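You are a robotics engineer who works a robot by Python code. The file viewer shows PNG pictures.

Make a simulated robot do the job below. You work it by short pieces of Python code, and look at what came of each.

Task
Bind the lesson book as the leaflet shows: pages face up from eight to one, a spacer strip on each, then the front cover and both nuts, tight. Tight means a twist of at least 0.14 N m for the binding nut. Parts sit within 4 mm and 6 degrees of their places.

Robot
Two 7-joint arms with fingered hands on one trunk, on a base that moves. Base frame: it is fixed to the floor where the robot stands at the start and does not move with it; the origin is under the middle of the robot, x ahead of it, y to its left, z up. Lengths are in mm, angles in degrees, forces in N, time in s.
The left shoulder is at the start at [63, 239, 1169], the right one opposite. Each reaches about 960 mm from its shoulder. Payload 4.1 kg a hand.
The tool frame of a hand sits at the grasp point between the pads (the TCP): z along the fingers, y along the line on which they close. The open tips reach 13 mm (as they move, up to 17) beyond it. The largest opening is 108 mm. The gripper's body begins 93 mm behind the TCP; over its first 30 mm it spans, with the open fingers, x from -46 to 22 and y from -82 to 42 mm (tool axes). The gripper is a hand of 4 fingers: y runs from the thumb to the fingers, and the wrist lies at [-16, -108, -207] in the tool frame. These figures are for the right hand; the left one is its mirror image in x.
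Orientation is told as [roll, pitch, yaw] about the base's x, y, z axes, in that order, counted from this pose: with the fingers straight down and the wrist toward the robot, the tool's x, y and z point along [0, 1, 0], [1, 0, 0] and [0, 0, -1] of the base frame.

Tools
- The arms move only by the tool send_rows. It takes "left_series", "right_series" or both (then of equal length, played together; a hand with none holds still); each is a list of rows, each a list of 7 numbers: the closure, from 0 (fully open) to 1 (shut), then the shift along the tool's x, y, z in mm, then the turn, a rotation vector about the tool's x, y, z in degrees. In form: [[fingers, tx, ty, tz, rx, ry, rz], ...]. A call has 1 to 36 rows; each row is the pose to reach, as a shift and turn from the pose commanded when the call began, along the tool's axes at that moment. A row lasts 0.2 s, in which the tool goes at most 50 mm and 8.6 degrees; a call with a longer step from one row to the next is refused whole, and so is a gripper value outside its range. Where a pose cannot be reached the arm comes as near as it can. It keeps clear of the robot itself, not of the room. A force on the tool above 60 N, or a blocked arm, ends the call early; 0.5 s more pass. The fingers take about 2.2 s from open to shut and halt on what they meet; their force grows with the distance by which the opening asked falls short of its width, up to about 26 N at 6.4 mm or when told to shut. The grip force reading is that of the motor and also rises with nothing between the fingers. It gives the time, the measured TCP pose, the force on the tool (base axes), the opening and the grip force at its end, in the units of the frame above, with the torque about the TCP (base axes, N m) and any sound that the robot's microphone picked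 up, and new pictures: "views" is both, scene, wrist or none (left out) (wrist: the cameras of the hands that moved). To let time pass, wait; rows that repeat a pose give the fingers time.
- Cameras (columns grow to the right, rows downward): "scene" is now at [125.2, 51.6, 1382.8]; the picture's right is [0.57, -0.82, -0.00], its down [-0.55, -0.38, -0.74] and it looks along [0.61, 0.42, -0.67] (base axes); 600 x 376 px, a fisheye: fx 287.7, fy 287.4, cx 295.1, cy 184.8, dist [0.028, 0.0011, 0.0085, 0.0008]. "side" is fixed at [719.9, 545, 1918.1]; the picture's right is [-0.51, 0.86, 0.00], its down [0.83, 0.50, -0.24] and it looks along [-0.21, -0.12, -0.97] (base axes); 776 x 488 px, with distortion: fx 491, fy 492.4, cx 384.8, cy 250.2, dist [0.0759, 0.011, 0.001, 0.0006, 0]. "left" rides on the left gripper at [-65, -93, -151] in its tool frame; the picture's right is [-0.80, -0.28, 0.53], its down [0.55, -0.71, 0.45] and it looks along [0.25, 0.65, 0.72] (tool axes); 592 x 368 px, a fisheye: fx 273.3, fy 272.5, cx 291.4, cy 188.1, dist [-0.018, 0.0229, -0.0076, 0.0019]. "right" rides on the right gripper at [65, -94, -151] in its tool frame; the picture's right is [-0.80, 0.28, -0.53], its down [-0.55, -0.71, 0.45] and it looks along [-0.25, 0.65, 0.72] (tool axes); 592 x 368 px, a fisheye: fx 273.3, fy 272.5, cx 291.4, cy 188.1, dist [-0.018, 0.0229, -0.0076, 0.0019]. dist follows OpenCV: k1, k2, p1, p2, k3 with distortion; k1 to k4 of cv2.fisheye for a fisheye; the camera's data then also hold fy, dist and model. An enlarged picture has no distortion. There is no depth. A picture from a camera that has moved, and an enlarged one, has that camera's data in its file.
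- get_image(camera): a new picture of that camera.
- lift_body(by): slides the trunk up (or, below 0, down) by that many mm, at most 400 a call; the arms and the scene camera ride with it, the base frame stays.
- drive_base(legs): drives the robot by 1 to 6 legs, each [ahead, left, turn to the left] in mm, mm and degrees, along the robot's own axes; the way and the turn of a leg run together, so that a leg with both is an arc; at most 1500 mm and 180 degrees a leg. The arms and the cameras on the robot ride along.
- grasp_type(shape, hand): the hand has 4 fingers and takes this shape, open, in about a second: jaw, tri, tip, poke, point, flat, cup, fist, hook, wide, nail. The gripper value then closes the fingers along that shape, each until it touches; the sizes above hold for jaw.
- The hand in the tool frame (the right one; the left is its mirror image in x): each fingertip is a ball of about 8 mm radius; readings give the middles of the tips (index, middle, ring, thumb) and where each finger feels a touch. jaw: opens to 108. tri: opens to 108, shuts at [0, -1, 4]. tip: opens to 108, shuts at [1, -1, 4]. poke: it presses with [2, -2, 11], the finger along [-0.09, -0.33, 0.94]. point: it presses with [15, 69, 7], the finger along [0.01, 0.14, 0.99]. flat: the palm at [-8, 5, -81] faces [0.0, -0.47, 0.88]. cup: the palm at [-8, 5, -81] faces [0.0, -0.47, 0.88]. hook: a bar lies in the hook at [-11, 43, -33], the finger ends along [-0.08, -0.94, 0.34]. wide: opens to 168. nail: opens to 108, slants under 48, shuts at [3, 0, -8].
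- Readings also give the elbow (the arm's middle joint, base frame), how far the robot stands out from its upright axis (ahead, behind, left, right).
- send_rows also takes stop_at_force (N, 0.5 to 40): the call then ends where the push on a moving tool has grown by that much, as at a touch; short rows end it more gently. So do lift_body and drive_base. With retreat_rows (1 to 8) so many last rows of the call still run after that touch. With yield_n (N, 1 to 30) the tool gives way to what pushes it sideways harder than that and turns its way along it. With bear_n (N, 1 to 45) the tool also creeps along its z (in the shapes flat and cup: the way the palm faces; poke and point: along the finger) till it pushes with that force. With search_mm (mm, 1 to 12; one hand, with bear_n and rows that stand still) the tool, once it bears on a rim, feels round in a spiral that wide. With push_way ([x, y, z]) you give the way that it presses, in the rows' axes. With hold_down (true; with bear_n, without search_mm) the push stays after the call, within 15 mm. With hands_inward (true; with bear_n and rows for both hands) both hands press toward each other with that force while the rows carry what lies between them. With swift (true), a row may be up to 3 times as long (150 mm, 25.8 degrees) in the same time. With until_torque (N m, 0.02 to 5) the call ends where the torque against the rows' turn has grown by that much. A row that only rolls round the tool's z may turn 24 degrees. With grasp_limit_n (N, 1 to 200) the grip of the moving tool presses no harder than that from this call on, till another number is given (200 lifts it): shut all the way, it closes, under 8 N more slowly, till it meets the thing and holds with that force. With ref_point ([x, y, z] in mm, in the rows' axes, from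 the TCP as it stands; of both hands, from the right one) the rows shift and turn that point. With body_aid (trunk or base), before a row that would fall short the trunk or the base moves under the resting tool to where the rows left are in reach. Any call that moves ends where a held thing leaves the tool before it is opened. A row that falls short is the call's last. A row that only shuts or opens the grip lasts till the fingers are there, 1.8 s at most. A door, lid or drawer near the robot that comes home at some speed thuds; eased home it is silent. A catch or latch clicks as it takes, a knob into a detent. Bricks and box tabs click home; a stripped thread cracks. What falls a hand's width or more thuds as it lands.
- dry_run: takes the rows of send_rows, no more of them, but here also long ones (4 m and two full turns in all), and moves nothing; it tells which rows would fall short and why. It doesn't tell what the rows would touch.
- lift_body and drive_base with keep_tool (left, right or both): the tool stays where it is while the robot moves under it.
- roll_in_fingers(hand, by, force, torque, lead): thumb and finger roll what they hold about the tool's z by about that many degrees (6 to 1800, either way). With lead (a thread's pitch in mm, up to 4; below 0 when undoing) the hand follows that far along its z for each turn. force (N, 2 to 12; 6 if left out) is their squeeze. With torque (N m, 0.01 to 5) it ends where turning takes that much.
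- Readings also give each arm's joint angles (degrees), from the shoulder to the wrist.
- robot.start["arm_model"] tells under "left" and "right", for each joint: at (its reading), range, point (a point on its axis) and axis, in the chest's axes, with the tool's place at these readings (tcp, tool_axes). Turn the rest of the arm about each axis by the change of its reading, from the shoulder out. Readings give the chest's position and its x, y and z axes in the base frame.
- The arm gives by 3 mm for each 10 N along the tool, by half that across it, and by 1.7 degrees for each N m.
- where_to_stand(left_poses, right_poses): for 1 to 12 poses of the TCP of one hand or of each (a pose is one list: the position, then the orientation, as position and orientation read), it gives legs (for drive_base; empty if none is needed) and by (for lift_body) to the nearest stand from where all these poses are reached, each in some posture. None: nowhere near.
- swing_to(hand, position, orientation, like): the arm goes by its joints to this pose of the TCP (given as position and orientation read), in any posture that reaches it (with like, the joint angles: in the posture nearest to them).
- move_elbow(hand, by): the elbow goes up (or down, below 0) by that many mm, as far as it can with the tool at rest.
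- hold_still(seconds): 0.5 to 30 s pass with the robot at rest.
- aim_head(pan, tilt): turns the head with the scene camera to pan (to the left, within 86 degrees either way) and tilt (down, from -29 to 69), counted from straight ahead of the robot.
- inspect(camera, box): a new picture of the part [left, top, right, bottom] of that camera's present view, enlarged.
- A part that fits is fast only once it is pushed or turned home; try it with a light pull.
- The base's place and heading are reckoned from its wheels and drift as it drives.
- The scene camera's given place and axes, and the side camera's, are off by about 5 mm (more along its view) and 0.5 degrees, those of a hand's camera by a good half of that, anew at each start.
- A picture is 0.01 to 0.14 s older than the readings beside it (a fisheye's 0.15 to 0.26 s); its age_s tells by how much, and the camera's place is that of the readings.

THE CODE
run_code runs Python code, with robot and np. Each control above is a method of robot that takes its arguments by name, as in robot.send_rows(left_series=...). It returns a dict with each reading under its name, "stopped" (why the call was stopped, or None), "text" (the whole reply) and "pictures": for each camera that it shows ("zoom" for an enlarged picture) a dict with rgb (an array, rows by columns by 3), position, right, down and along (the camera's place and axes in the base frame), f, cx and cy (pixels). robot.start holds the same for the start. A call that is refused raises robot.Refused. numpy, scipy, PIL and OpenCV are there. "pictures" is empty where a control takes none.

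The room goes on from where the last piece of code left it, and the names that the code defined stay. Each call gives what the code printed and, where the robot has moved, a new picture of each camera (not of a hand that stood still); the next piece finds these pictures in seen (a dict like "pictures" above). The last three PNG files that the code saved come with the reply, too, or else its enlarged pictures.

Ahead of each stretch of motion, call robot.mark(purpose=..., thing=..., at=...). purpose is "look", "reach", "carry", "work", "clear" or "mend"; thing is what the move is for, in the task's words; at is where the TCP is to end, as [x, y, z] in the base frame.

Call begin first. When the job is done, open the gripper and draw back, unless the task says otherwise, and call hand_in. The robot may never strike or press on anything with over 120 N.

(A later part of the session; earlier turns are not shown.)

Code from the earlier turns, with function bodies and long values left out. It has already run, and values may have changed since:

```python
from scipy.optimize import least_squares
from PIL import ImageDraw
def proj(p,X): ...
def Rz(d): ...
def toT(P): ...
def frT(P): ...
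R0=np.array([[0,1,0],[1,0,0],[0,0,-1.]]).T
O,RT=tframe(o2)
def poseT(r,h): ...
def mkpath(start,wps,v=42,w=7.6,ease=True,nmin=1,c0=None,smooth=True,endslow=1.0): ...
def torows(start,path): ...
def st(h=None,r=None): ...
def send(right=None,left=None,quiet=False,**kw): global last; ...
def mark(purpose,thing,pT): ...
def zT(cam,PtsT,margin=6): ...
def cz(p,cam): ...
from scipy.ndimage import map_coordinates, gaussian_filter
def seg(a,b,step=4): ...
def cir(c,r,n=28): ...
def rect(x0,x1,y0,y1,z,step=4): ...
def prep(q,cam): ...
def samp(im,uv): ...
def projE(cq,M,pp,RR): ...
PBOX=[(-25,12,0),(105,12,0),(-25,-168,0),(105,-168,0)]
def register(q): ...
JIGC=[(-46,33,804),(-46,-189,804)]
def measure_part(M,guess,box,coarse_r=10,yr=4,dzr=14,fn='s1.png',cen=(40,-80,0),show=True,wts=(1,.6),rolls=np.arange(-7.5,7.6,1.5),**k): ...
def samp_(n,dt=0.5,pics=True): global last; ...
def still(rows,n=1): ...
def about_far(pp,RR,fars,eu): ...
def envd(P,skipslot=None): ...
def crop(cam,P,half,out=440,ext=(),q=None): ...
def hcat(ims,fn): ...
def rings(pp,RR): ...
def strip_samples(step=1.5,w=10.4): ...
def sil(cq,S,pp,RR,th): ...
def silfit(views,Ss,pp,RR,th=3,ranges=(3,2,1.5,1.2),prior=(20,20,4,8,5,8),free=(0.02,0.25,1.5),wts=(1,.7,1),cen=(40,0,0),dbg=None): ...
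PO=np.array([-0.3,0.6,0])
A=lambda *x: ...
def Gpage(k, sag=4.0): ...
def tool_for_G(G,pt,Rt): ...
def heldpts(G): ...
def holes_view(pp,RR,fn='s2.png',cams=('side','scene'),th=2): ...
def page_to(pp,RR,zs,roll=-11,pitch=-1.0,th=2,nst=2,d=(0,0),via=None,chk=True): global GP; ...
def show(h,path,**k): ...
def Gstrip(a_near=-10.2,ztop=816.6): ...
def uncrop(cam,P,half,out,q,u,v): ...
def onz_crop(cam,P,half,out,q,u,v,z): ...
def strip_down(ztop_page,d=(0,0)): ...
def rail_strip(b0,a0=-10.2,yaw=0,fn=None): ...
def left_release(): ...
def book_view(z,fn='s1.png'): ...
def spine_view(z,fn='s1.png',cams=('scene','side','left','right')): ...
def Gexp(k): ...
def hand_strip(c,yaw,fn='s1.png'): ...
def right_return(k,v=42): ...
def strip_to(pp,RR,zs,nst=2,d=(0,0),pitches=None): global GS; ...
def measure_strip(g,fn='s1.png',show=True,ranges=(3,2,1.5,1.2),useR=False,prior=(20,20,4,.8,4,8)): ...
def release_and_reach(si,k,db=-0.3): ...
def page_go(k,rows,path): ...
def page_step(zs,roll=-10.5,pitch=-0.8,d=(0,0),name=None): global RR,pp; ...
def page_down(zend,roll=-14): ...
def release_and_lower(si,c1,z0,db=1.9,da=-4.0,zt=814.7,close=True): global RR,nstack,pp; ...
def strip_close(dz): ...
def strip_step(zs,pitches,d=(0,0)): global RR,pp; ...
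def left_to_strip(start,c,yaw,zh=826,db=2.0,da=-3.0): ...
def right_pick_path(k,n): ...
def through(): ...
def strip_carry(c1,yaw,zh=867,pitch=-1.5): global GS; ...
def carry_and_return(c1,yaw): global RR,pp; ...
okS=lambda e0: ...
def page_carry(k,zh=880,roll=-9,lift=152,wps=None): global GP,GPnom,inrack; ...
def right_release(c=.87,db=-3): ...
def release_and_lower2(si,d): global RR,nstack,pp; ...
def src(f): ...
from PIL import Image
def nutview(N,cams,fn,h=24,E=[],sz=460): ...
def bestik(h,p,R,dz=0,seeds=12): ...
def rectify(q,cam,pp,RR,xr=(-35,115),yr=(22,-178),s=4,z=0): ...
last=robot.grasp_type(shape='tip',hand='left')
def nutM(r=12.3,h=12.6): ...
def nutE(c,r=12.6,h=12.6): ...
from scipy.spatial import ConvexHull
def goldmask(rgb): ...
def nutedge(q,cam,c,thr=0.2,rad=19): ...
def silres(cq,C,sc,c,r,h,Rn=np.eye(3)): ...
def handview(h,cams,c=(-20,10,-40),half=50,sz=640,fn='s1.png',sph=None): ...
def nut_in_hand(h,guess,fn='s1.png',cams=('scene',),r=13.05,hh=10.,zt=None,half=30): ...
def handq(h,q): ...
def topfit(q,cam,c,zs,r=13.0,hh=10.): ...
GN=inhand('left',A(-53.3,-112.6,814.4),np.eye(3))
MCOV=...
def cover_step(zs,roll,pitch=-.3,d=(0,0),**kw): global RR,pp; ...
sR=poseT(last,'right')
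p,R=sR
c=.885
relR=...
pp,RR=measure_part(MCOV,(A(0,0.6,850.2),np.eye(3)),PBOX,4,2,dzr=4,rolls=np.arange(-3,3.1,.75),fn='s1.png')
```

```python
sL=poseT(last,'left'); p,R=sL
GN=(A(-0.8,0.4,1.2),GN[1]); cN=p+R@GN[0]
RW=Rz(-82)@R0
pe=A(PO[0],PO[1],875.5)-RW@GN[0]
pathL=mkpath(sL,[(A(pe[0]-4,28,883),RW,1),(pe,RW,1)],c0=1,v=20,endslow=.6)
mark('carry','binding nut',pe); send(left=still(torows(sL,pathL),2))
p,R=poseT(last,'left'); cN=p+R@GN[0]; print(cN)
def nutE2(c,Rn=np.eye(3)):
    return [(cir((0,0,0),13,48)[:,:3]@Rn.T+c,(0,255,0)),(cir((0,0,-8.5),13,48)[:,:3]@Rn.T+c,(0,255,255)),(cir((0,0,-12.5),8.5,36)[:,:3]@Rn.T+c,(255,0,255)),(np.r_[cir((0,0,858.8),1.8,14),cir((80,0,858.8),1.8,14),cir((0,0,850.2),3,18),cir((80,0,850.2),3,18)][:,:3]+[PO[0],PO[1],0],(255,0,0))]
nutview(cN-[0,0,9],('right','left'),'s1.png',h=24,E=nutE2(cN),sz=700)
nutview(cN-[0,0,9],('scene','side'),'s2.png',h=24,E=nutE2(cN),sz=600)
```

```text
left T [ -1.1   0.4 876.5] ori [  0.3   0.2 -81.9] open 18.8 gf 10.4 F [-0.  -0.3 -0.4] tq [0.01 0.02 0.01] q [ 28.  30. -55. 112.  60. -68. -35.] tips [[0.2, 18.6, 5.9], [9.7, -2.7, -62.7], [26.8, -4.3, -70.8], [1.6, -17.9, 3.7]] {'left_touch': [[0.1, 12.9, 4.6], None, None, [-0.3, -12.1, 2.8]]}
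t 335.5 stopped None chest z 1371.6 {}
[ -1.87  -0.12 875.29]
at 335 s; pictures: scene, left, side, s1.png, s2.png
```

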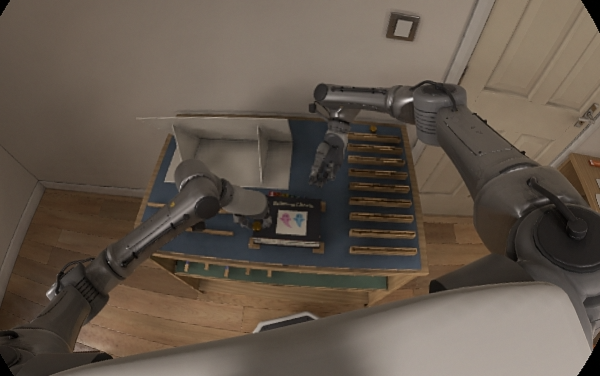

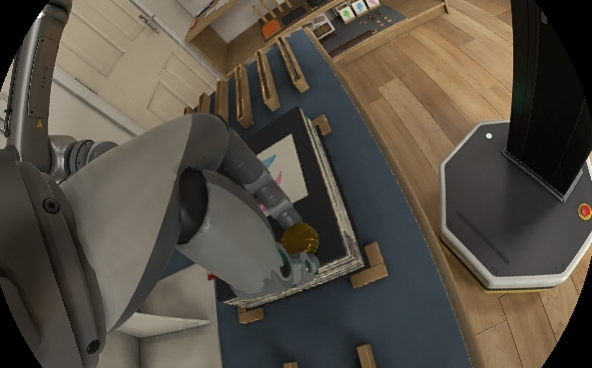

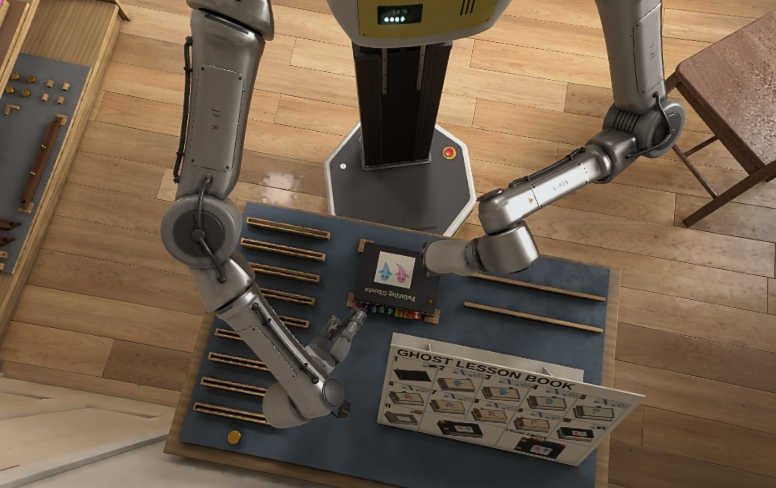

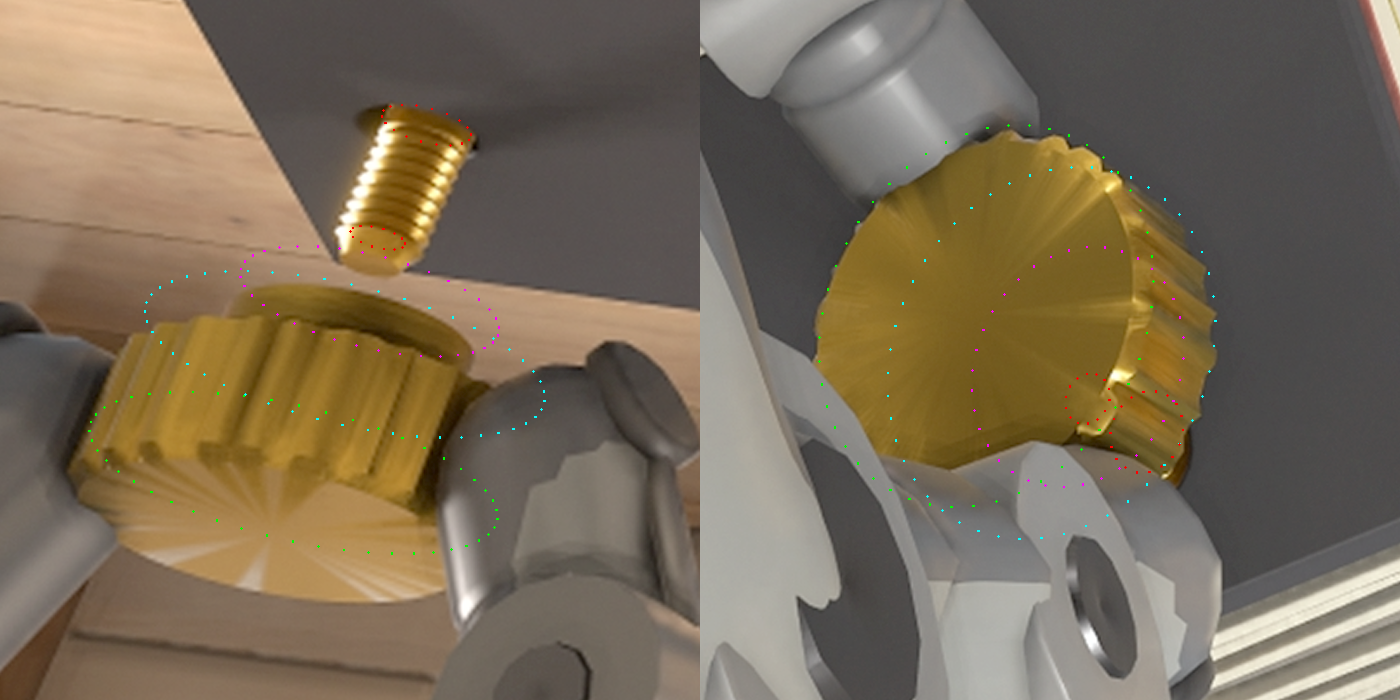

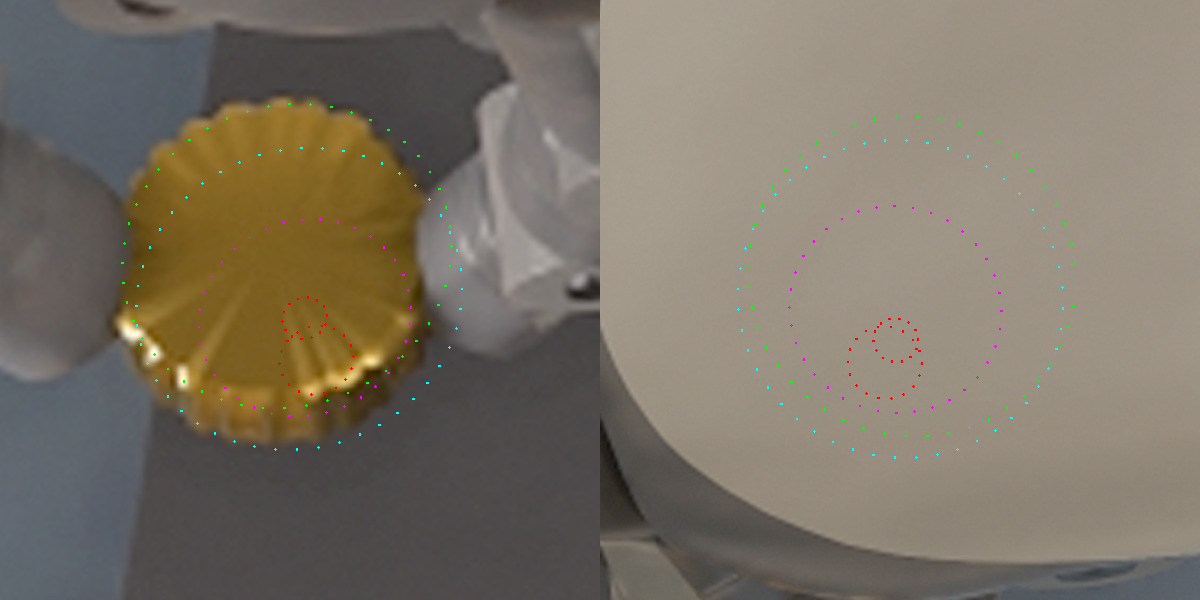

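```python
def rays(cq,uv):
    uv=np.atleast_2d(uv); d=cq['along'][None]+((uv[:,0]-cq['cx'])/cq['f'])[:,None]*cq['right']+((uv[:,1]-cq['cy'])/cq.get('fy',cq['f']))[:,None]*cq['down']
    d=d@RT; return d/np.linalg.norm(d,axis=1)[:,None]
def knurl_planes(q,cam,c,n0=A(0,0,1),band=(-2.5,-7),span=50,minc=.75):
    cq=cz(q,cam); g=gaussian_filter(np.sqrt(q['rgb'][...,:2].astype(float).mean(2)),1.0); gy,gx=np.gradient(g)
    v=toT(cq['position'])-c; az=np.arctan2(v[1],v[0]); sc=cq['f']/np.linalg.norm(v); sg=1.1*sc
    J=[gaussian_filter(x,sg) for x in (gx*gx,gx*gy,gy*gy)]; out=[]
    e1=np.cross([0,1,0],n0); e1/=np.linalg.norm(e1); e2=np.cross(n0,e1)
    for t in az+np.radians(np.linspace(-span,span,21)):
        P=c+12.6*(np.cos(t)*e1+np.sin(t)*e2)+n0*np.mean(band); uv=proj(cq,frT(P))[0]
        a,b,d=[map_coordinates(x,[[uv[1]],[uv[0]]],order=1)[0] for x in J]; coh=np.hypot(a-d,2*b)/(a+d); th=.5*np.arctan2(2*b,a-d)+np.pi/2
        r=rays(cq,np.array([uv,uv+5*A(np.cos(th),np.sin(th))])); n=np.cross(*r); n/=np.linalg.norm(n)
        if n@np.cross(r[0],[0,0,1])<0: n=-n
        out.append((*n,coh,*uv,th))
    return np.array(out)
QN={cam:zT(cam,[cN+A(da,db,dz) for da in(-22,22) for db in (-22,22) for dz in (-27,8)],2) for cam in ('right','left')}
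print({c_:(toT(QN[c_]['position'])-cN).round() for c_ in QN})
K={'right':knurl_planes(QN['right'],'right',cN+[0,0,3]),'left':knurl_planes(QN['left'],'left',cN+[0,0,.5])}
ims=[]
for cam in K:
    print(cam,np.round(np.degrees(np.arcsin(K[cam][:,2])),1),K[cam][:,3].round(2),K[cam][10,:3].round(2))
    im=Image.fromarray((255*(QN[cam]['rgb']/255.)**.7).astype(np.uint8)); d=ImageDraw.Draw(im)
    for r_ in K[cam]: d.line([r_[4]-15*np.cos(r_[6]),r_[5]-15*np.sin(r_[6]),r_[4]+15*np.cos(r_[6]),r_[5]+15*np.sin(r_[6])],fill=(0,0,255))
    ims.append(im)
hcat(ims,'s1.png'); print([i.size for i in ims])
```

```text
{'right': array([ 312., -127.,  110.]), 'left': array([-77.,  84., 153.])}
right [-0.  -0.1  0.   0.6  1.3  1.8  2.5  2.9 -0.8 -0.4  4.1 -2.8 -2.   1.7  1.9  3.1  4.3  3.   1.   0.9  0.5] [0.9  0.96 0.98 0.98 0.98 0.97 0.95 0.92 0.86 0.86 0.92 0.92 0.92 0.97 0.99 0.99 0.98 0.96 0.97 0.98 0.97] [0.35 0.94 0.07]
left [-28.  -28.9 -15.8 -11.3  -9.5   1.1   9.1  10.3   8.9   2.8   0.4  -0.8  -9.  -14.7  -9.1  -7.9  -7.6  -7.8  -8.   -6.8  -6. ] [0.82 0.65 0.24 0.74 0.74 0.64 0.74 0.68 0.52 0.45 0.51 0.42 0.29 0.33 0.47 0.51 0.62 0.7  0.73 0.79 0.83] [-0.73 -0.68  0.01]
[(592, 592), (592, 592)]
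at 335 s; pictures: s1.png
```

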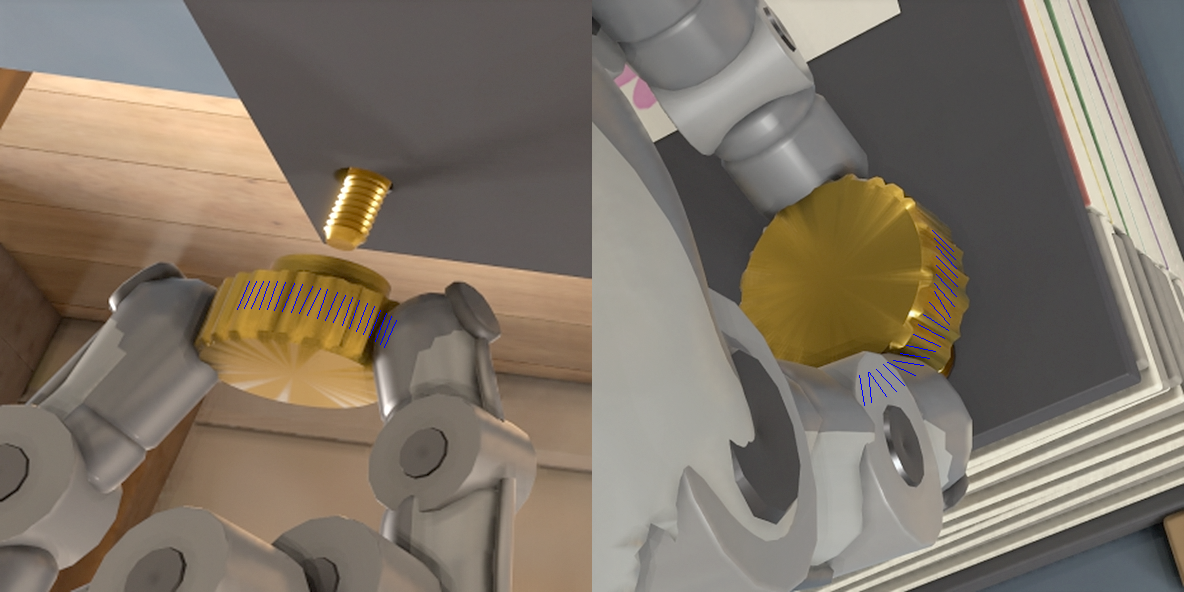

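```python
COV=(pp.copy(),RR.copy()); COV=(A(0.7,0.62,850.2),Rz(-0.08))
def fan_centre(q,cam,c,rr=8.0,it=4):
    cq=cz(q,cam); g=gaussian_filter(np.log(q['rgb'][...,:2].astype(float).mean(2)+8),1.2); gy,gx=np.gradient(g)
    gm=goldmask(q['rgb']); uv=proj(cq,frT(c))[0]
    J=np.c_[proj(cq,frT(c+[1,0,0]))[0]-uv,proj(cq,frT(c+[0,1,0]))[0]-uv]; Ji=np.linalg.inv(J)
    Y,X=np.mgrid[:g.shape[0],:g.shape[1]]
    from scipy.ndimage import binary_erosion
    ok=binary_erosion(gm>.2,iterations=4)
    for i in range(it):
        D=np.stack([X-uv[0],Y-uv[1]],-1); rho=np.linalg.norm(D@Ji.T,axis=-1); m=(rho<rr)&(rho>1.5)&ok
        G=np.c_[gx[m],gy[m]]; P=np.c_[X[m],Y[m]]; n=np.linalg.norm(G,axis=1); U=G/(n[:,None]+1e-9); w=np.minimum(n,np.percentile(n,85))**2
        for j in range(6):
            e=((P-uv)*U).sum(1); sc=np.linalg.norm(J[:,0])+np.linalg.norm(J[:,1]); W=w/(1+(e/(sc*(1.2 if i==0 else .4)))**2)
            uv=np.linalg.solve((U*W[:,None]).T@U,(U*W[:,None]).T@(U*P).sum(1))
    return uv
def cam_shift(q,cam,M,pose,ranges=(3,2,1.2,.8)):
    # the shift of the camera (across its view) that lays the model on the picture
    cq,im=prep(q,cam); pp_,RR_=pose; v=toT(cq['position'])-(M[:,:3].mean(0)@RR_.T+pp_); v/=np.linalg.norm(v); e1=np.cross(v,[0,0,1]); e1/=np.linalg.norm(e1); E=np.c_[e1,np.cross(v,e1)]; x=np.zeros(2)
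    for rg in ranges:
        uv,nn,sc=projE(cq,M,pp_+E@x,RR_); s=np.linspace(-1,1,41)[None]*rg*sc[:,None]
        P=uv[:,None]+s[...,None]*nn[:,None]; g=np.linalg.norm(samp(im,P+.7*nn[:,None])-samp(im,P-.7*nn[:,None]),axis=-1)
        i=(g*(1-.3*np.linspace(-1,1,41)**2)).argmax(1); ar=np.arange(len(M)); H,W=im.shape[:2]
        ok=(g[ar,i]>0.01)&(i>0)&(i<40)&(uv[:,0]>2)&(uv[:,0]<W-3)&(uv[:,1]>2)&(uv[:,1]<H-3); t=P[ar,i][ok]
        s=least_squares(lambda x:((proj(cq,frT(M[ok,:3]@RR_.T+pp_+E@x))-t)*nn[ok]).sum(1)/sc[ok],x,loss='cauchy',f_scale=rg/4); x=s.x
    return -E@x,(int((np.abs(s.fun)<.3).sum()),len(M))
def shifted(q,d): q=dict(q); q['position']=q['position']+RT@d; return q
def tri_rays(L):
    Aq=np.zeros((3,3)); b=np.zeros(3)
    for o,d in L: P=np.eye(3)-np.outer(d,d); Aq+=P; b+=P@o
    x=np.linalg.solve(Aq,b); return x,[np.linalg.norm(np.cross(x-o,d)).round(2) for o,d in L]
MREF={'scene':np.r_[seg((-25,12,0),(-25,-60,0),2),seg((-25,12,0),(-12,12,0),1.5),seg((-9.25,-49.75,0),(20,-49.75,0),2),seg((-9.25,-49.75,0),(-9.25,-70,0),2)],
      'left':np.r_[seg((-25,12,0),(-25,-45,0),2),seg((-25,12,0),(0,12,0),1.5),seg((-9.25,-49.75,0),(-9.25,-70,0),2),seg((-9.25,-49.75,0),(3,-49.75,0),2)],
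      'right':np.r_[cir((0,0,0),4,24),seg((-25,12,0),(-25,-30,0),2),seg((-25,12,0),(25,12,0),2)]}
def nut_measure(c,cams=('scene','left','right'),fn='s1.png',mref=MREF):
    L=[];ims=[];Q={}
    for cam in cams:
        M=mref[cam]; Pw=M[:,:3]@COV[1].T+COV[0]
        q0=zT(cam,Pw,8); d,n=cam_shift(q0,cam,M,COV)
        q=shifted(zT(cam,[c+A(da,db,dz) for da in(-18,18) for db in (-18,18) for dz in (-25,4)],2),d); Q[cam]=q
        uv=fan_centre(q,cam,c); cq=cz(q,cam); L.append((toT(cq['position']),rays(cq,uv)[0])); print(cam,'shift',d.round(2),n)
    x,e=tri_rays(L); print('nut top',x.round(2),e,'off post',(x-PO)[:2].round(2))
    for cam,(o,d) in zip(cams,L): ims.append(crop(cam,x-[0,0,8],22,480,nutE2(x)+[([o+d*((x-o)@d)],(0,0,255))],Q[cam]))
    hcat(ims,fn); return x,L,Q
x,L,Q=nut_measure(A(-2,0,877))
```

```text
scene shift [ 1.82 -0.83  0.6 ] (51, 68)
left shift [ 1.67 -0.68  0.99] (33, 60)
right shift [ 0.38  0.04 -0.84] (60, 70)
nut top [ -1.64   0.69 878.45] [np.float64(1.76), np.float64(1.65), np.float64(0.97)] off post [-1.34  0.09]
at 335 s; pictures: s1.png
```

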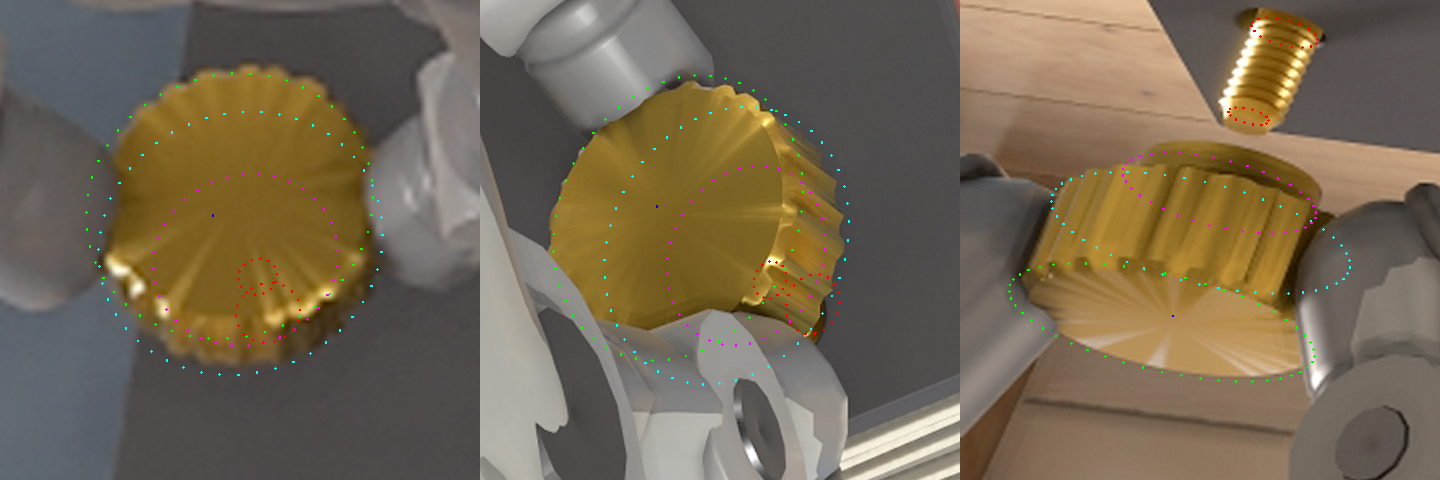

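```python
MLAB=rect(-9.25,60.75,-130,-49.75,0,2)
def nut_pts(c,Rn,r=13.0,ht=8.8,rb=8.6,hb=12.8,n=60):
    return np.r_[cir((0,0,0),r-1,n),cir((0,0,-.9),r,n),cir((0,0,-ht),r,n)][:,:3]@Rn.T+c, np.r_[cir((0,0,-ht),rb,n),cir((0,0,-hb),rb,n)][:,:3]@Rn.T+c
def sil2(cq,C,sc,c,Rn=np.eye(3),**k):
    out=[]
    for P in nut_pts(c,Rn,**k):
        H=ConvexHull(proj(cq,frT(P))).equations; out.append((C@H[:,:2].T+H[:,2]).max(1)/sc)
    return np.minimum(*out)
def nutQ(c,cams):
    Q={}
    for cam in cams:
        if cam=='scene':
            qs,reg=register(zT('scene',np.r_[[c],JIGC],5)); q0=zT(cam,MLAB[:,:3]@COV[1].T+COV[0],8); d2,n=cam_shift(q0,cam,MLAB,COV); d=RT.T@(qs['position']-q0['position']); print('scene jig',d.round(2),'label',d2.round(2),n); d=d2
        else:
            q0=zT(cam,MLAB[:,:3]@COV[1].T+COV[0],8); d,n=cam_shift(q0,cam,MLAB,COV); print(cam,d.round(2),n)
        Q[cam]=shifted(zT(cam,[c+A(da,db,dz) for da in(-19,19) for db in (-19,19) for dz in (-27,4)],2),d)
    return Q
Q=nutQ(A(-2,0,877.5),('scene','left','right'))
D={cam:nutedge(Q[cam],cam,A(-2,0,873),rad=18) for cam in ('scene','left')}
for cam in D:
    for z in (876,877.5,879):
        s=least_squares(lambda x:sil2(*D[cam],A(*x,z)),[-2,0],loss='cauchy',f_scale=.3); print(cam,z,s.x.round(2),(np.abs(s.fun)<.4).mean().round(2))
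s=least_squares(lambda x:np.concatenate([sil2(*D[cam],x) for cam in D]),[-2,0,877.5],loss='cauchy',f_scale=.3); x=s.x; print(x.round(2))
def nutE3(c,Rn=np.eye(3)):
    a,b=nut_pts(c,Rn,n=40); return [(a[:40],(0,255,0)),(a[80:],(0,255,255)),(b[40:],(255,0,255)),nutE2(c)[-1]]
hcat([crop(cam,x-[0,0,8],22,500,nutE3(x),Q[cam]) for cam in Q],'s1.png')
```

```text
scene jig [-0.56 -0.69  0.  ] label [-0.21 -0.8  -0.13] (150, 150)
left [-0.46 -0.16 -0.12] (74, 150)
right [ 0.57  0.34 -1.09] (110, 150)
scene 876 [-1.78  0.52] 0.66
scene 877.5 [-2.4   0.25] 0.65
scene 879 [-3.02 -0.01] 0.64
left 876 [-2.16  0.31] 0.54
left 877.5 [-2.81  1.25] 0.55
left 879 [-3.48  2.21] 0.55
[ -2.     0.49 876.27]
at 335 s; pictures: s1.png
```

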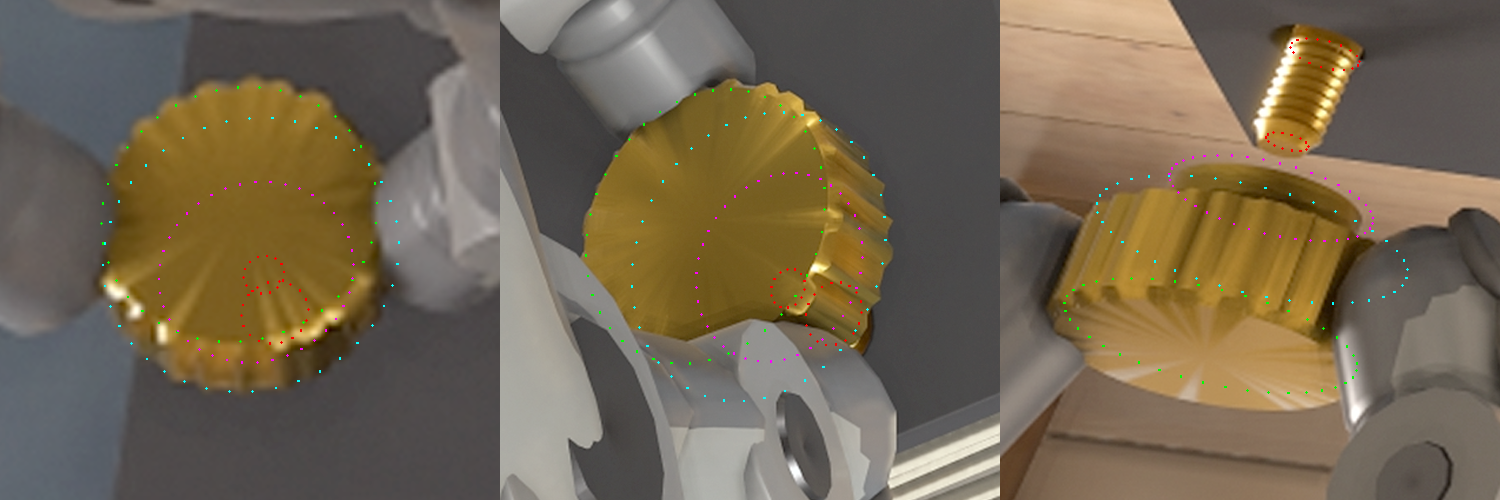

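```python
def nut_locate(c,cams=('scene','left','right'),fit=('scene','left'),fn='s1.png',dzb=1.0):
    global Q
    Q=nutQ(c,cams); D={cam:nutedge(Q[cam],cam,c-[0,0,4],rad=18) for cam in fit}
    for cam in D:
        s=least_squares(lambda x:sil2(*D[cam],A(*x,c[2])),c[:2],loss='cauchy',f_scale=.3); print(' ',cam,'at z',c[2].round(1),s.x.round(2),(np.abs(s.fun)<.4).mean().round(2))
    s=least_squares(lambda x:np.r_[np.concatenate([sil2(*D[cam],x) for cam in D]),.5*(x[2]-c[2])],c,loss='cauchy',f_scale=.3); x=s.x; print('joint',x.round(2))
    hcat([crop(cam,x-[0,0,8],22,500,nutE3(x),Q[cam]) for cam in Q],fn); return x
sL=poseT(last,'left'); p,R=sL; d=A(2.2,0,-4)
mark('carry','binding nut',p+d); send(left=still(torows(sL,[(p+d*[.7,.7,.4],R,1),(p+d,R,1)]),2))
x=nut_locate(A(-0.3,0.6,873.3))
```

```text
left T [ -0.6   2.  873.4] ori [  0.3   0.1 -81.9] open 18.8 gf 10.2 F [ 0.3  0.1 -0.8] tq [0.03 0.01 0.  ] q [ 28.  29. -55. 111.  60. -68. -36.] tips [[0.2, 18.6, 5.9], [9.7, -2.7, -62.7], [26.8, -4.3, -70.8], [1.6, -17.9, 3.7]] {'left_touch': [[0.9, 13.0, 5.2], None, None, [-0.3, -11.5, 2.9]]}
t 336.8 stopped None chest z 1371.6 {}
scene jig [-0.59 -0.75  0.  ] label [-0.22 -0.87 -0.14] (150, 150)
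left [ 0.13  0.94 -0.87] (77, 150)
right [ 0.59  0.36 -1.11] (110, 150)
  scene at z 873.3 [-0.21  1.22] 0.68
  left at z 873.3 [-0.4   2.82] 0.57
joint [  0.54   1.56 871.4 ]
at 337 s; pictures: scene, left, side, s1.png
```

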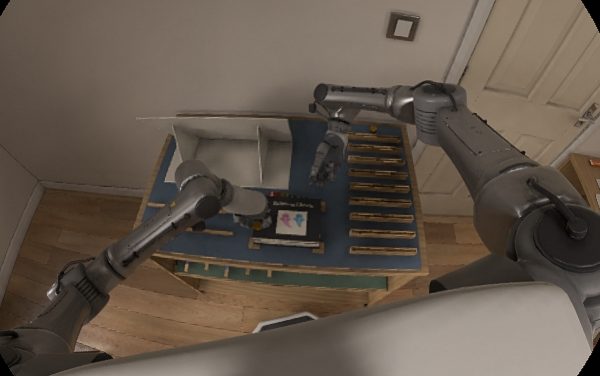

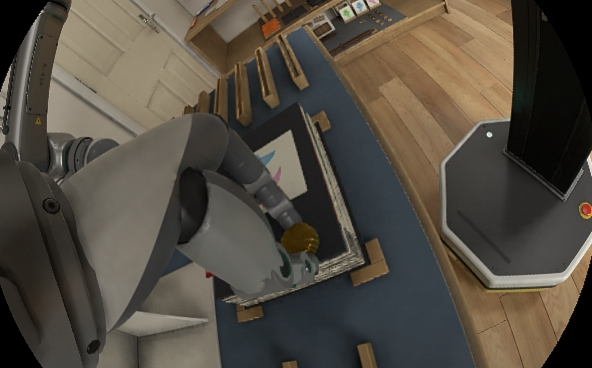

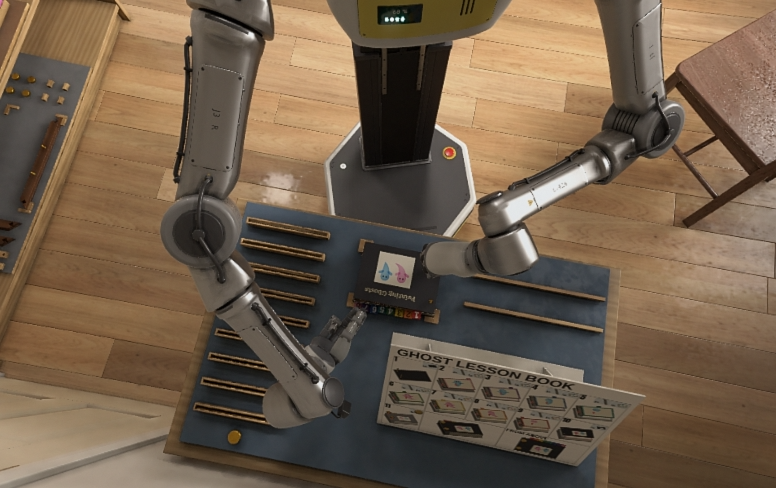

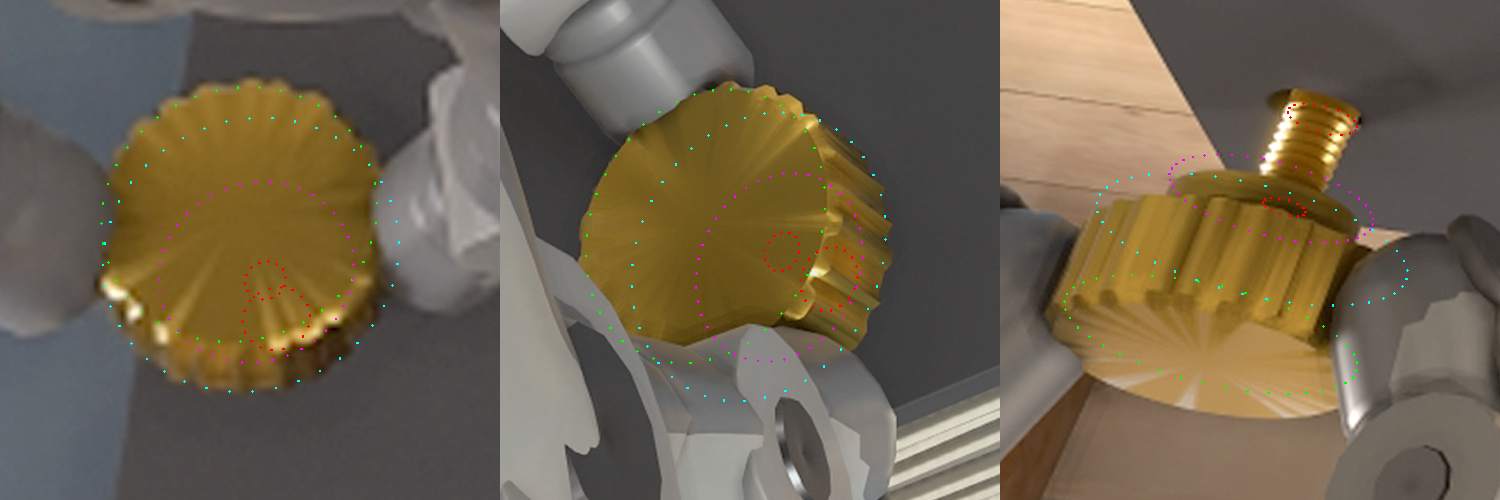

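```python
sL=poseT(last,'left'); p,R=sL
pathL=[(p+[0,-.8,-.6],R,1)]+[(p+[0,-.8,-z],R,1) for z in (1.8,3,4.2,5.4,6.6)]
mark('carry','binding nut',p+[0,-.8,-4]); send(left=torows(sL,pathL),stop_at_force=2.5)
p1,_=poseT(last,'left')
x=nut_locate(A(-0.3,0.6,873.2+p1[2]-p[2]))
```

```text
left T [  1.9   0.7 867.7] ori [  0.3   0.1 -81.9] open 20.6 gf 9.7 F [-0.3 -2.   0.2] tq [ 0.01 -0.03  0.  ] q [ 28.  29. -56. 110.  60. -67. -36.] tips [[-1.6, 18.5, 5.8], [9.7, -2.7, -62.7], [26.8, -4.3, -70.8], [1.6, -17.9, 3.7]] {'left_touch': [[-0.2, 12.9, 5.1], None, None, [0.9, -11.6, 3.3]]}
t 338.8 stopped stopped in row 6 (left hand): the force on the tool changed by as much as was asked; the commanded pose now lies on the row's line, as far along as the tool got chest z 1371.3 {}
scene jig [-0.55 -0.67  0.  ] label [-0.22 -0.95 -0.14] (150, 150)
left [ 0.49  0.62 -0.34] (82, 150)
right [ 0.63  0.21 -1.25] (112, 150)
  scene at z 867.5 [0.37 0.55] 0.68
  left at z 867.5 [0.29 0.12] 0.61
joint [  0.13   0.45 868.01]
at 339 s; pictures: scene, left, side, s1.png
```

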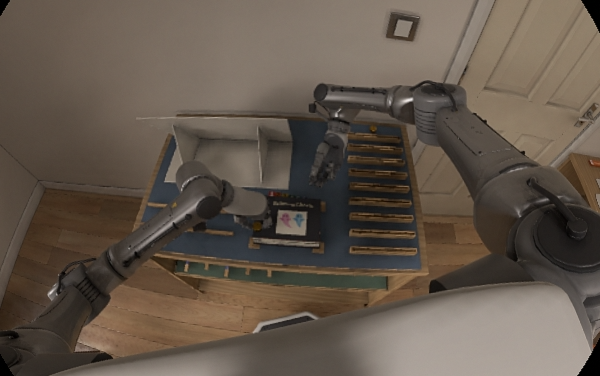

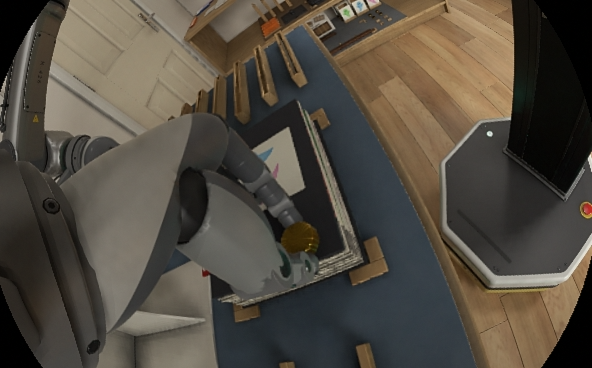

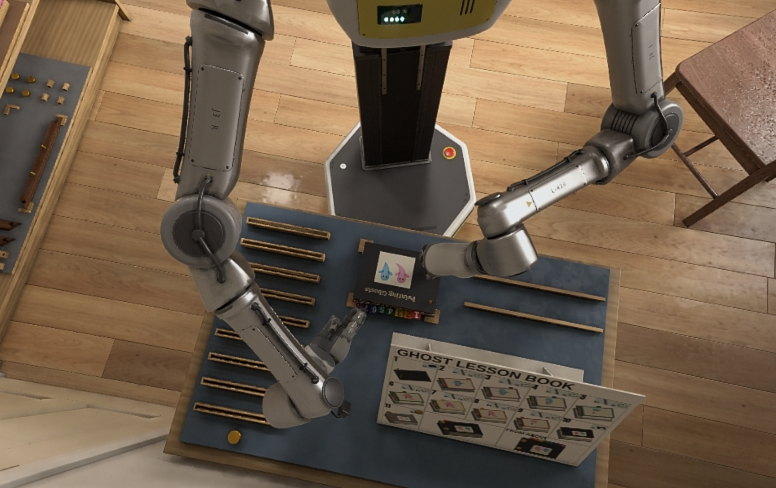

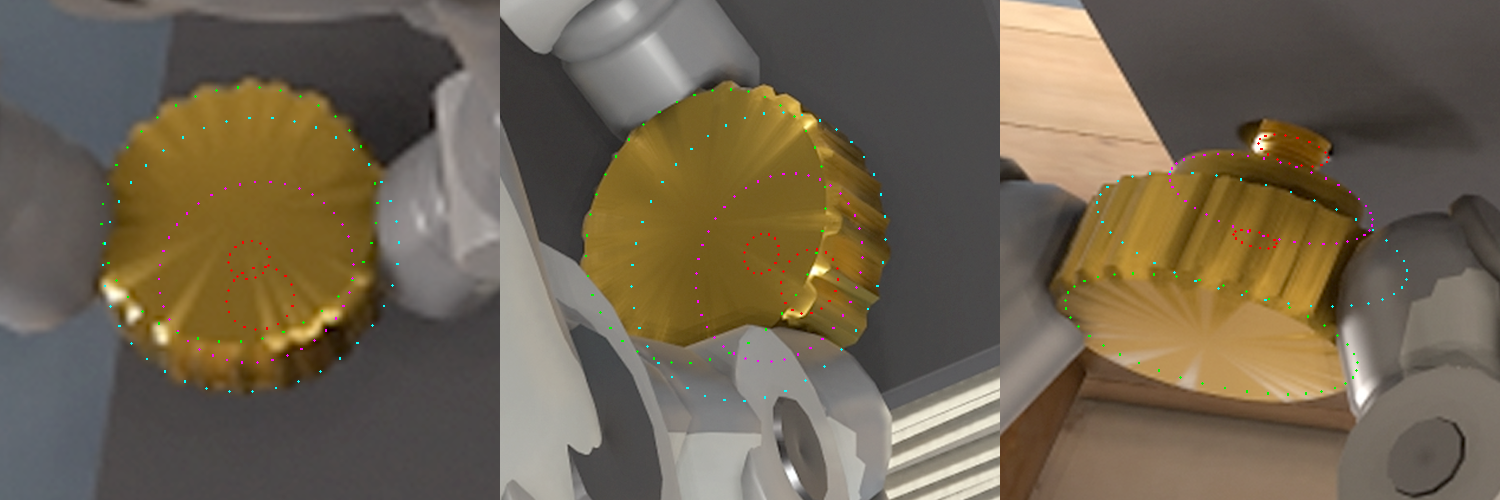

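```python
q=zT('right',[(80+da,db,z) for da in(-6,6) for db in(-6,6) for z in (848,861)],1); cq=cz(q,'right')
v=toT(cq['position'])-A(80,0,855); v[2]=0; v/=np.linalg.norm(v); e=np.cross(v,[0,0,1])
zs=np.arange(848,861,.02); prof=[]
for t in np.radians([-25,-10,0,10,25]):
    P=A(79.7,0.6,0)+3*(np.cos(t)*v+np.sin(t)*e)+zs[:,None]*A(0,0,1); uv=proj(cq,frT(P)); g=map_coordinates(q['rgb'].astype(float).mean(2),[uv[:,1],uv[:,0]],order=1)
    g=g-gaussian_filter(g,40); m=(zs>850.8)&(zs<857); ps=np.arange(.6,1.8,.01); prof.append([abs((g[m]*np.exp(2j*np.pi*zs[m]/p_)).sum()) for p_ in ps])
print('pitch',[ps[np.argmax(x)].round(2) for x in prof])
crop('right',(80,0,855),8,600,[],q).save('s2.png')
sL=poseT(last,'left'); p,R=sL
mark('work','binding nut',p+[0,-.3,-1]); send(left=torows(sL,[(p+[0,-.3,0],R,1)]*4),bear_n=3); print(last['text'][-420:])
p1,_=poseT(last,'left')
x=nut_locate(A(-0.3,0.6,868+p1[2]-p[2]))
```

```text
pitch [np.float64(1.03), np.float64(1.03), np.float64(1.02), np.float64(1.0), np.float64(1.03)]
left T [  1.4   0.3 867.4] ori [  0.4   0.2 -82. ] open 20.6 gf 9.9 F [ 0.2 -1.2  4.2] tq [-0.04  0.    0.02] q [ 28.  29. -56. 110.  60. -67. -36.] tips [[-1.6, 18.5, 5.8], [9.7, -2.7, -62.7], [26.8, -4.3, -70.8], [1.6, -17.9, 3.7]] {'left_touch': [[-0.5, 12.2, 5.4], None, None, [0.1, -12.4, 2.8]]}
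t 340.1 stopped None chest z 1371.4 {}
 -83.2, 52.1, 126.7, -88.2, 66.9]
right_elbow: [677.2, 213.6, 1226.6]
left joints allow a turn about the tool's z of: [230.0, -110.0]
trunk travel left (down, up): [-878.0, 62.0]
robot x, y, heading: [122.7, 250.0, 38.2]
stands out: [741.0, 289.0, 461.0, 446.0]
chest position: [127.7, 251.2, 1371.4]
chest axes: [[0.7865, 0.6176, -0.0038], [-0.6176, 0.7865, 0.0006], [0.0033, 0.0019, 1.0]]
head pan, tilt: [-14.1, 58.1]
scene jig [-0.56 -0.71  0.  ] label [-0.22 -1.03 -0.15] (150, 150)
left [-0.37  1.43 -1.71] (70, 150)
right [ 0.59  0.24 -1.15] (110, 150)
  scene at z 867.7 [0.31 0.54] 0.71
  left at z 867.7 [0.13 1.36] 0.58
joint [  0.65   0.7  866.8 ]
at 340 s; pictures: scene, side, s2.png, s1.png
```

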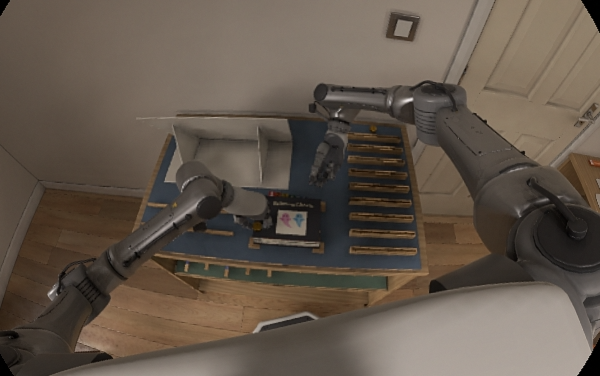

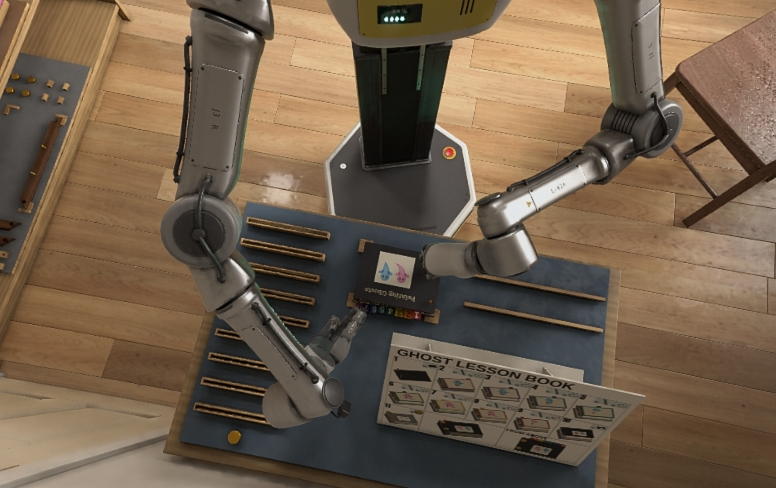

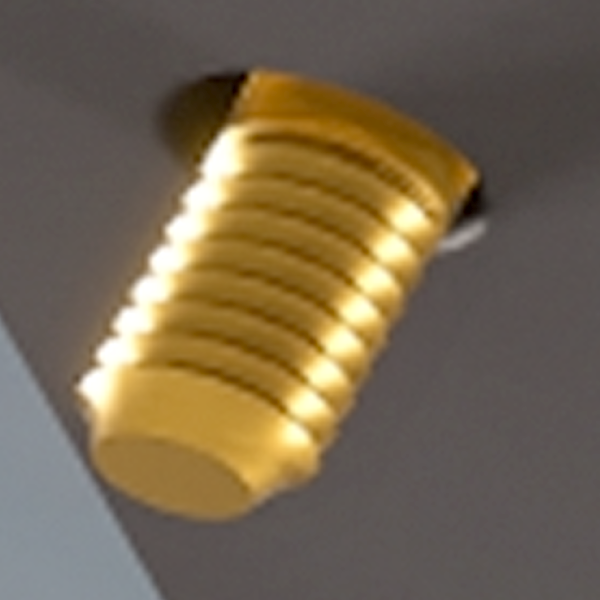

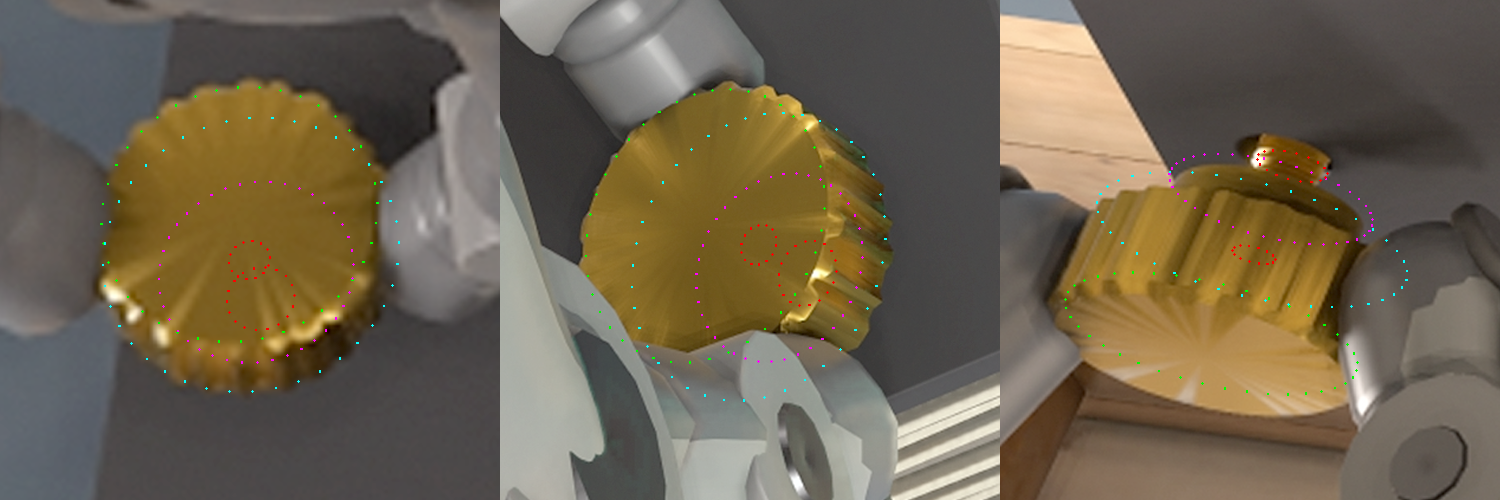

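```python
p,R=poseT(last,'left'); mark('work','binding nut',p+[0,0,-1])
last=robot.roll_in_fingers(hand='left',by=360,force=6,torque=0.2,lead=1.0); st('left'); print(last['text'][:700])
def gapview(c,cams=('right','scene','left'),fn='s1.png',z=None):
    ims=[]
    for cam in cams:
        q=zT(cam,[A(c[0]+da,c[1]+db,z_) for da in(-22,22) for db in (-22,22) for z_ in (848,872)],2)
        if cam=='right' and c[0]<40:
            d,n=cam_shift(zT(cam,MLAB[:,:3]@COV[1].T+COV[0],8),cam,MLAB,COV); q=shifted(q,d)
        ims.append(crop(cam,(c[0],c[1],858),24,500,nutE3(A(*c)),q))
    hcat(ims,fn)
gapview((0.2,0.55,868))
```

```text
left T [  0.4   0.3 866. ] ori [-0.6 -0.5 98.3] open 32.5 gf 0.1 F [-0.1  0.  -0.8] tq [0.   0.01 0.01] q [  75.    9. -110.  102.   73.  -97. -164.] tips [[0.5, 22.7, 3.2], [9.1, -3.4, -51.9], [27.2, -7.9, -59.7], [1.2, -22.9, 3.2]] {}
t 360.0 stopped None chest z 1371.8 {}
time_s: 360.0
left_position: [469.4, 528.1, 866.0]
left_orientation: [-0.6, -0.5, 117.8]
left_contact_force: [-0.1, 0.0, -0.8]
left_mean force: [0.2, -0.05, 0.0]
left_ft_torque: [0.0, 0.01, 0.01]
left_opening: 32.5
left_gripper_force: 0.1
left_shape: tip
left_fingertips: [[0.5, 22.7, 3.2], [9.1, -3.4, -51.9], [27.2, -7.9, -59.7], [1.2, -22.9, 3.2]]
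left_joint angles: [74.6, 9.4, -110.4, 101.8, 72.6, -96.9, -164.5]
left_elbow: [362.0, 677.0, 1259.5]
right_position: [653.0, 441.5, 896.1]
right_orientation: [-69.4, 77.7, -74.6]
right_contact_force: [0.2, -0.4, 0.3]
right_mean force: [-0.05, -0.02, -0.02]
right_ft_torque: [0.0, 0.01, 0.0]
right_opening: 14.9
right_gripper_force: 0.0
right_shape:
at 360 s; pictures: scene, left, side, s1.png
```

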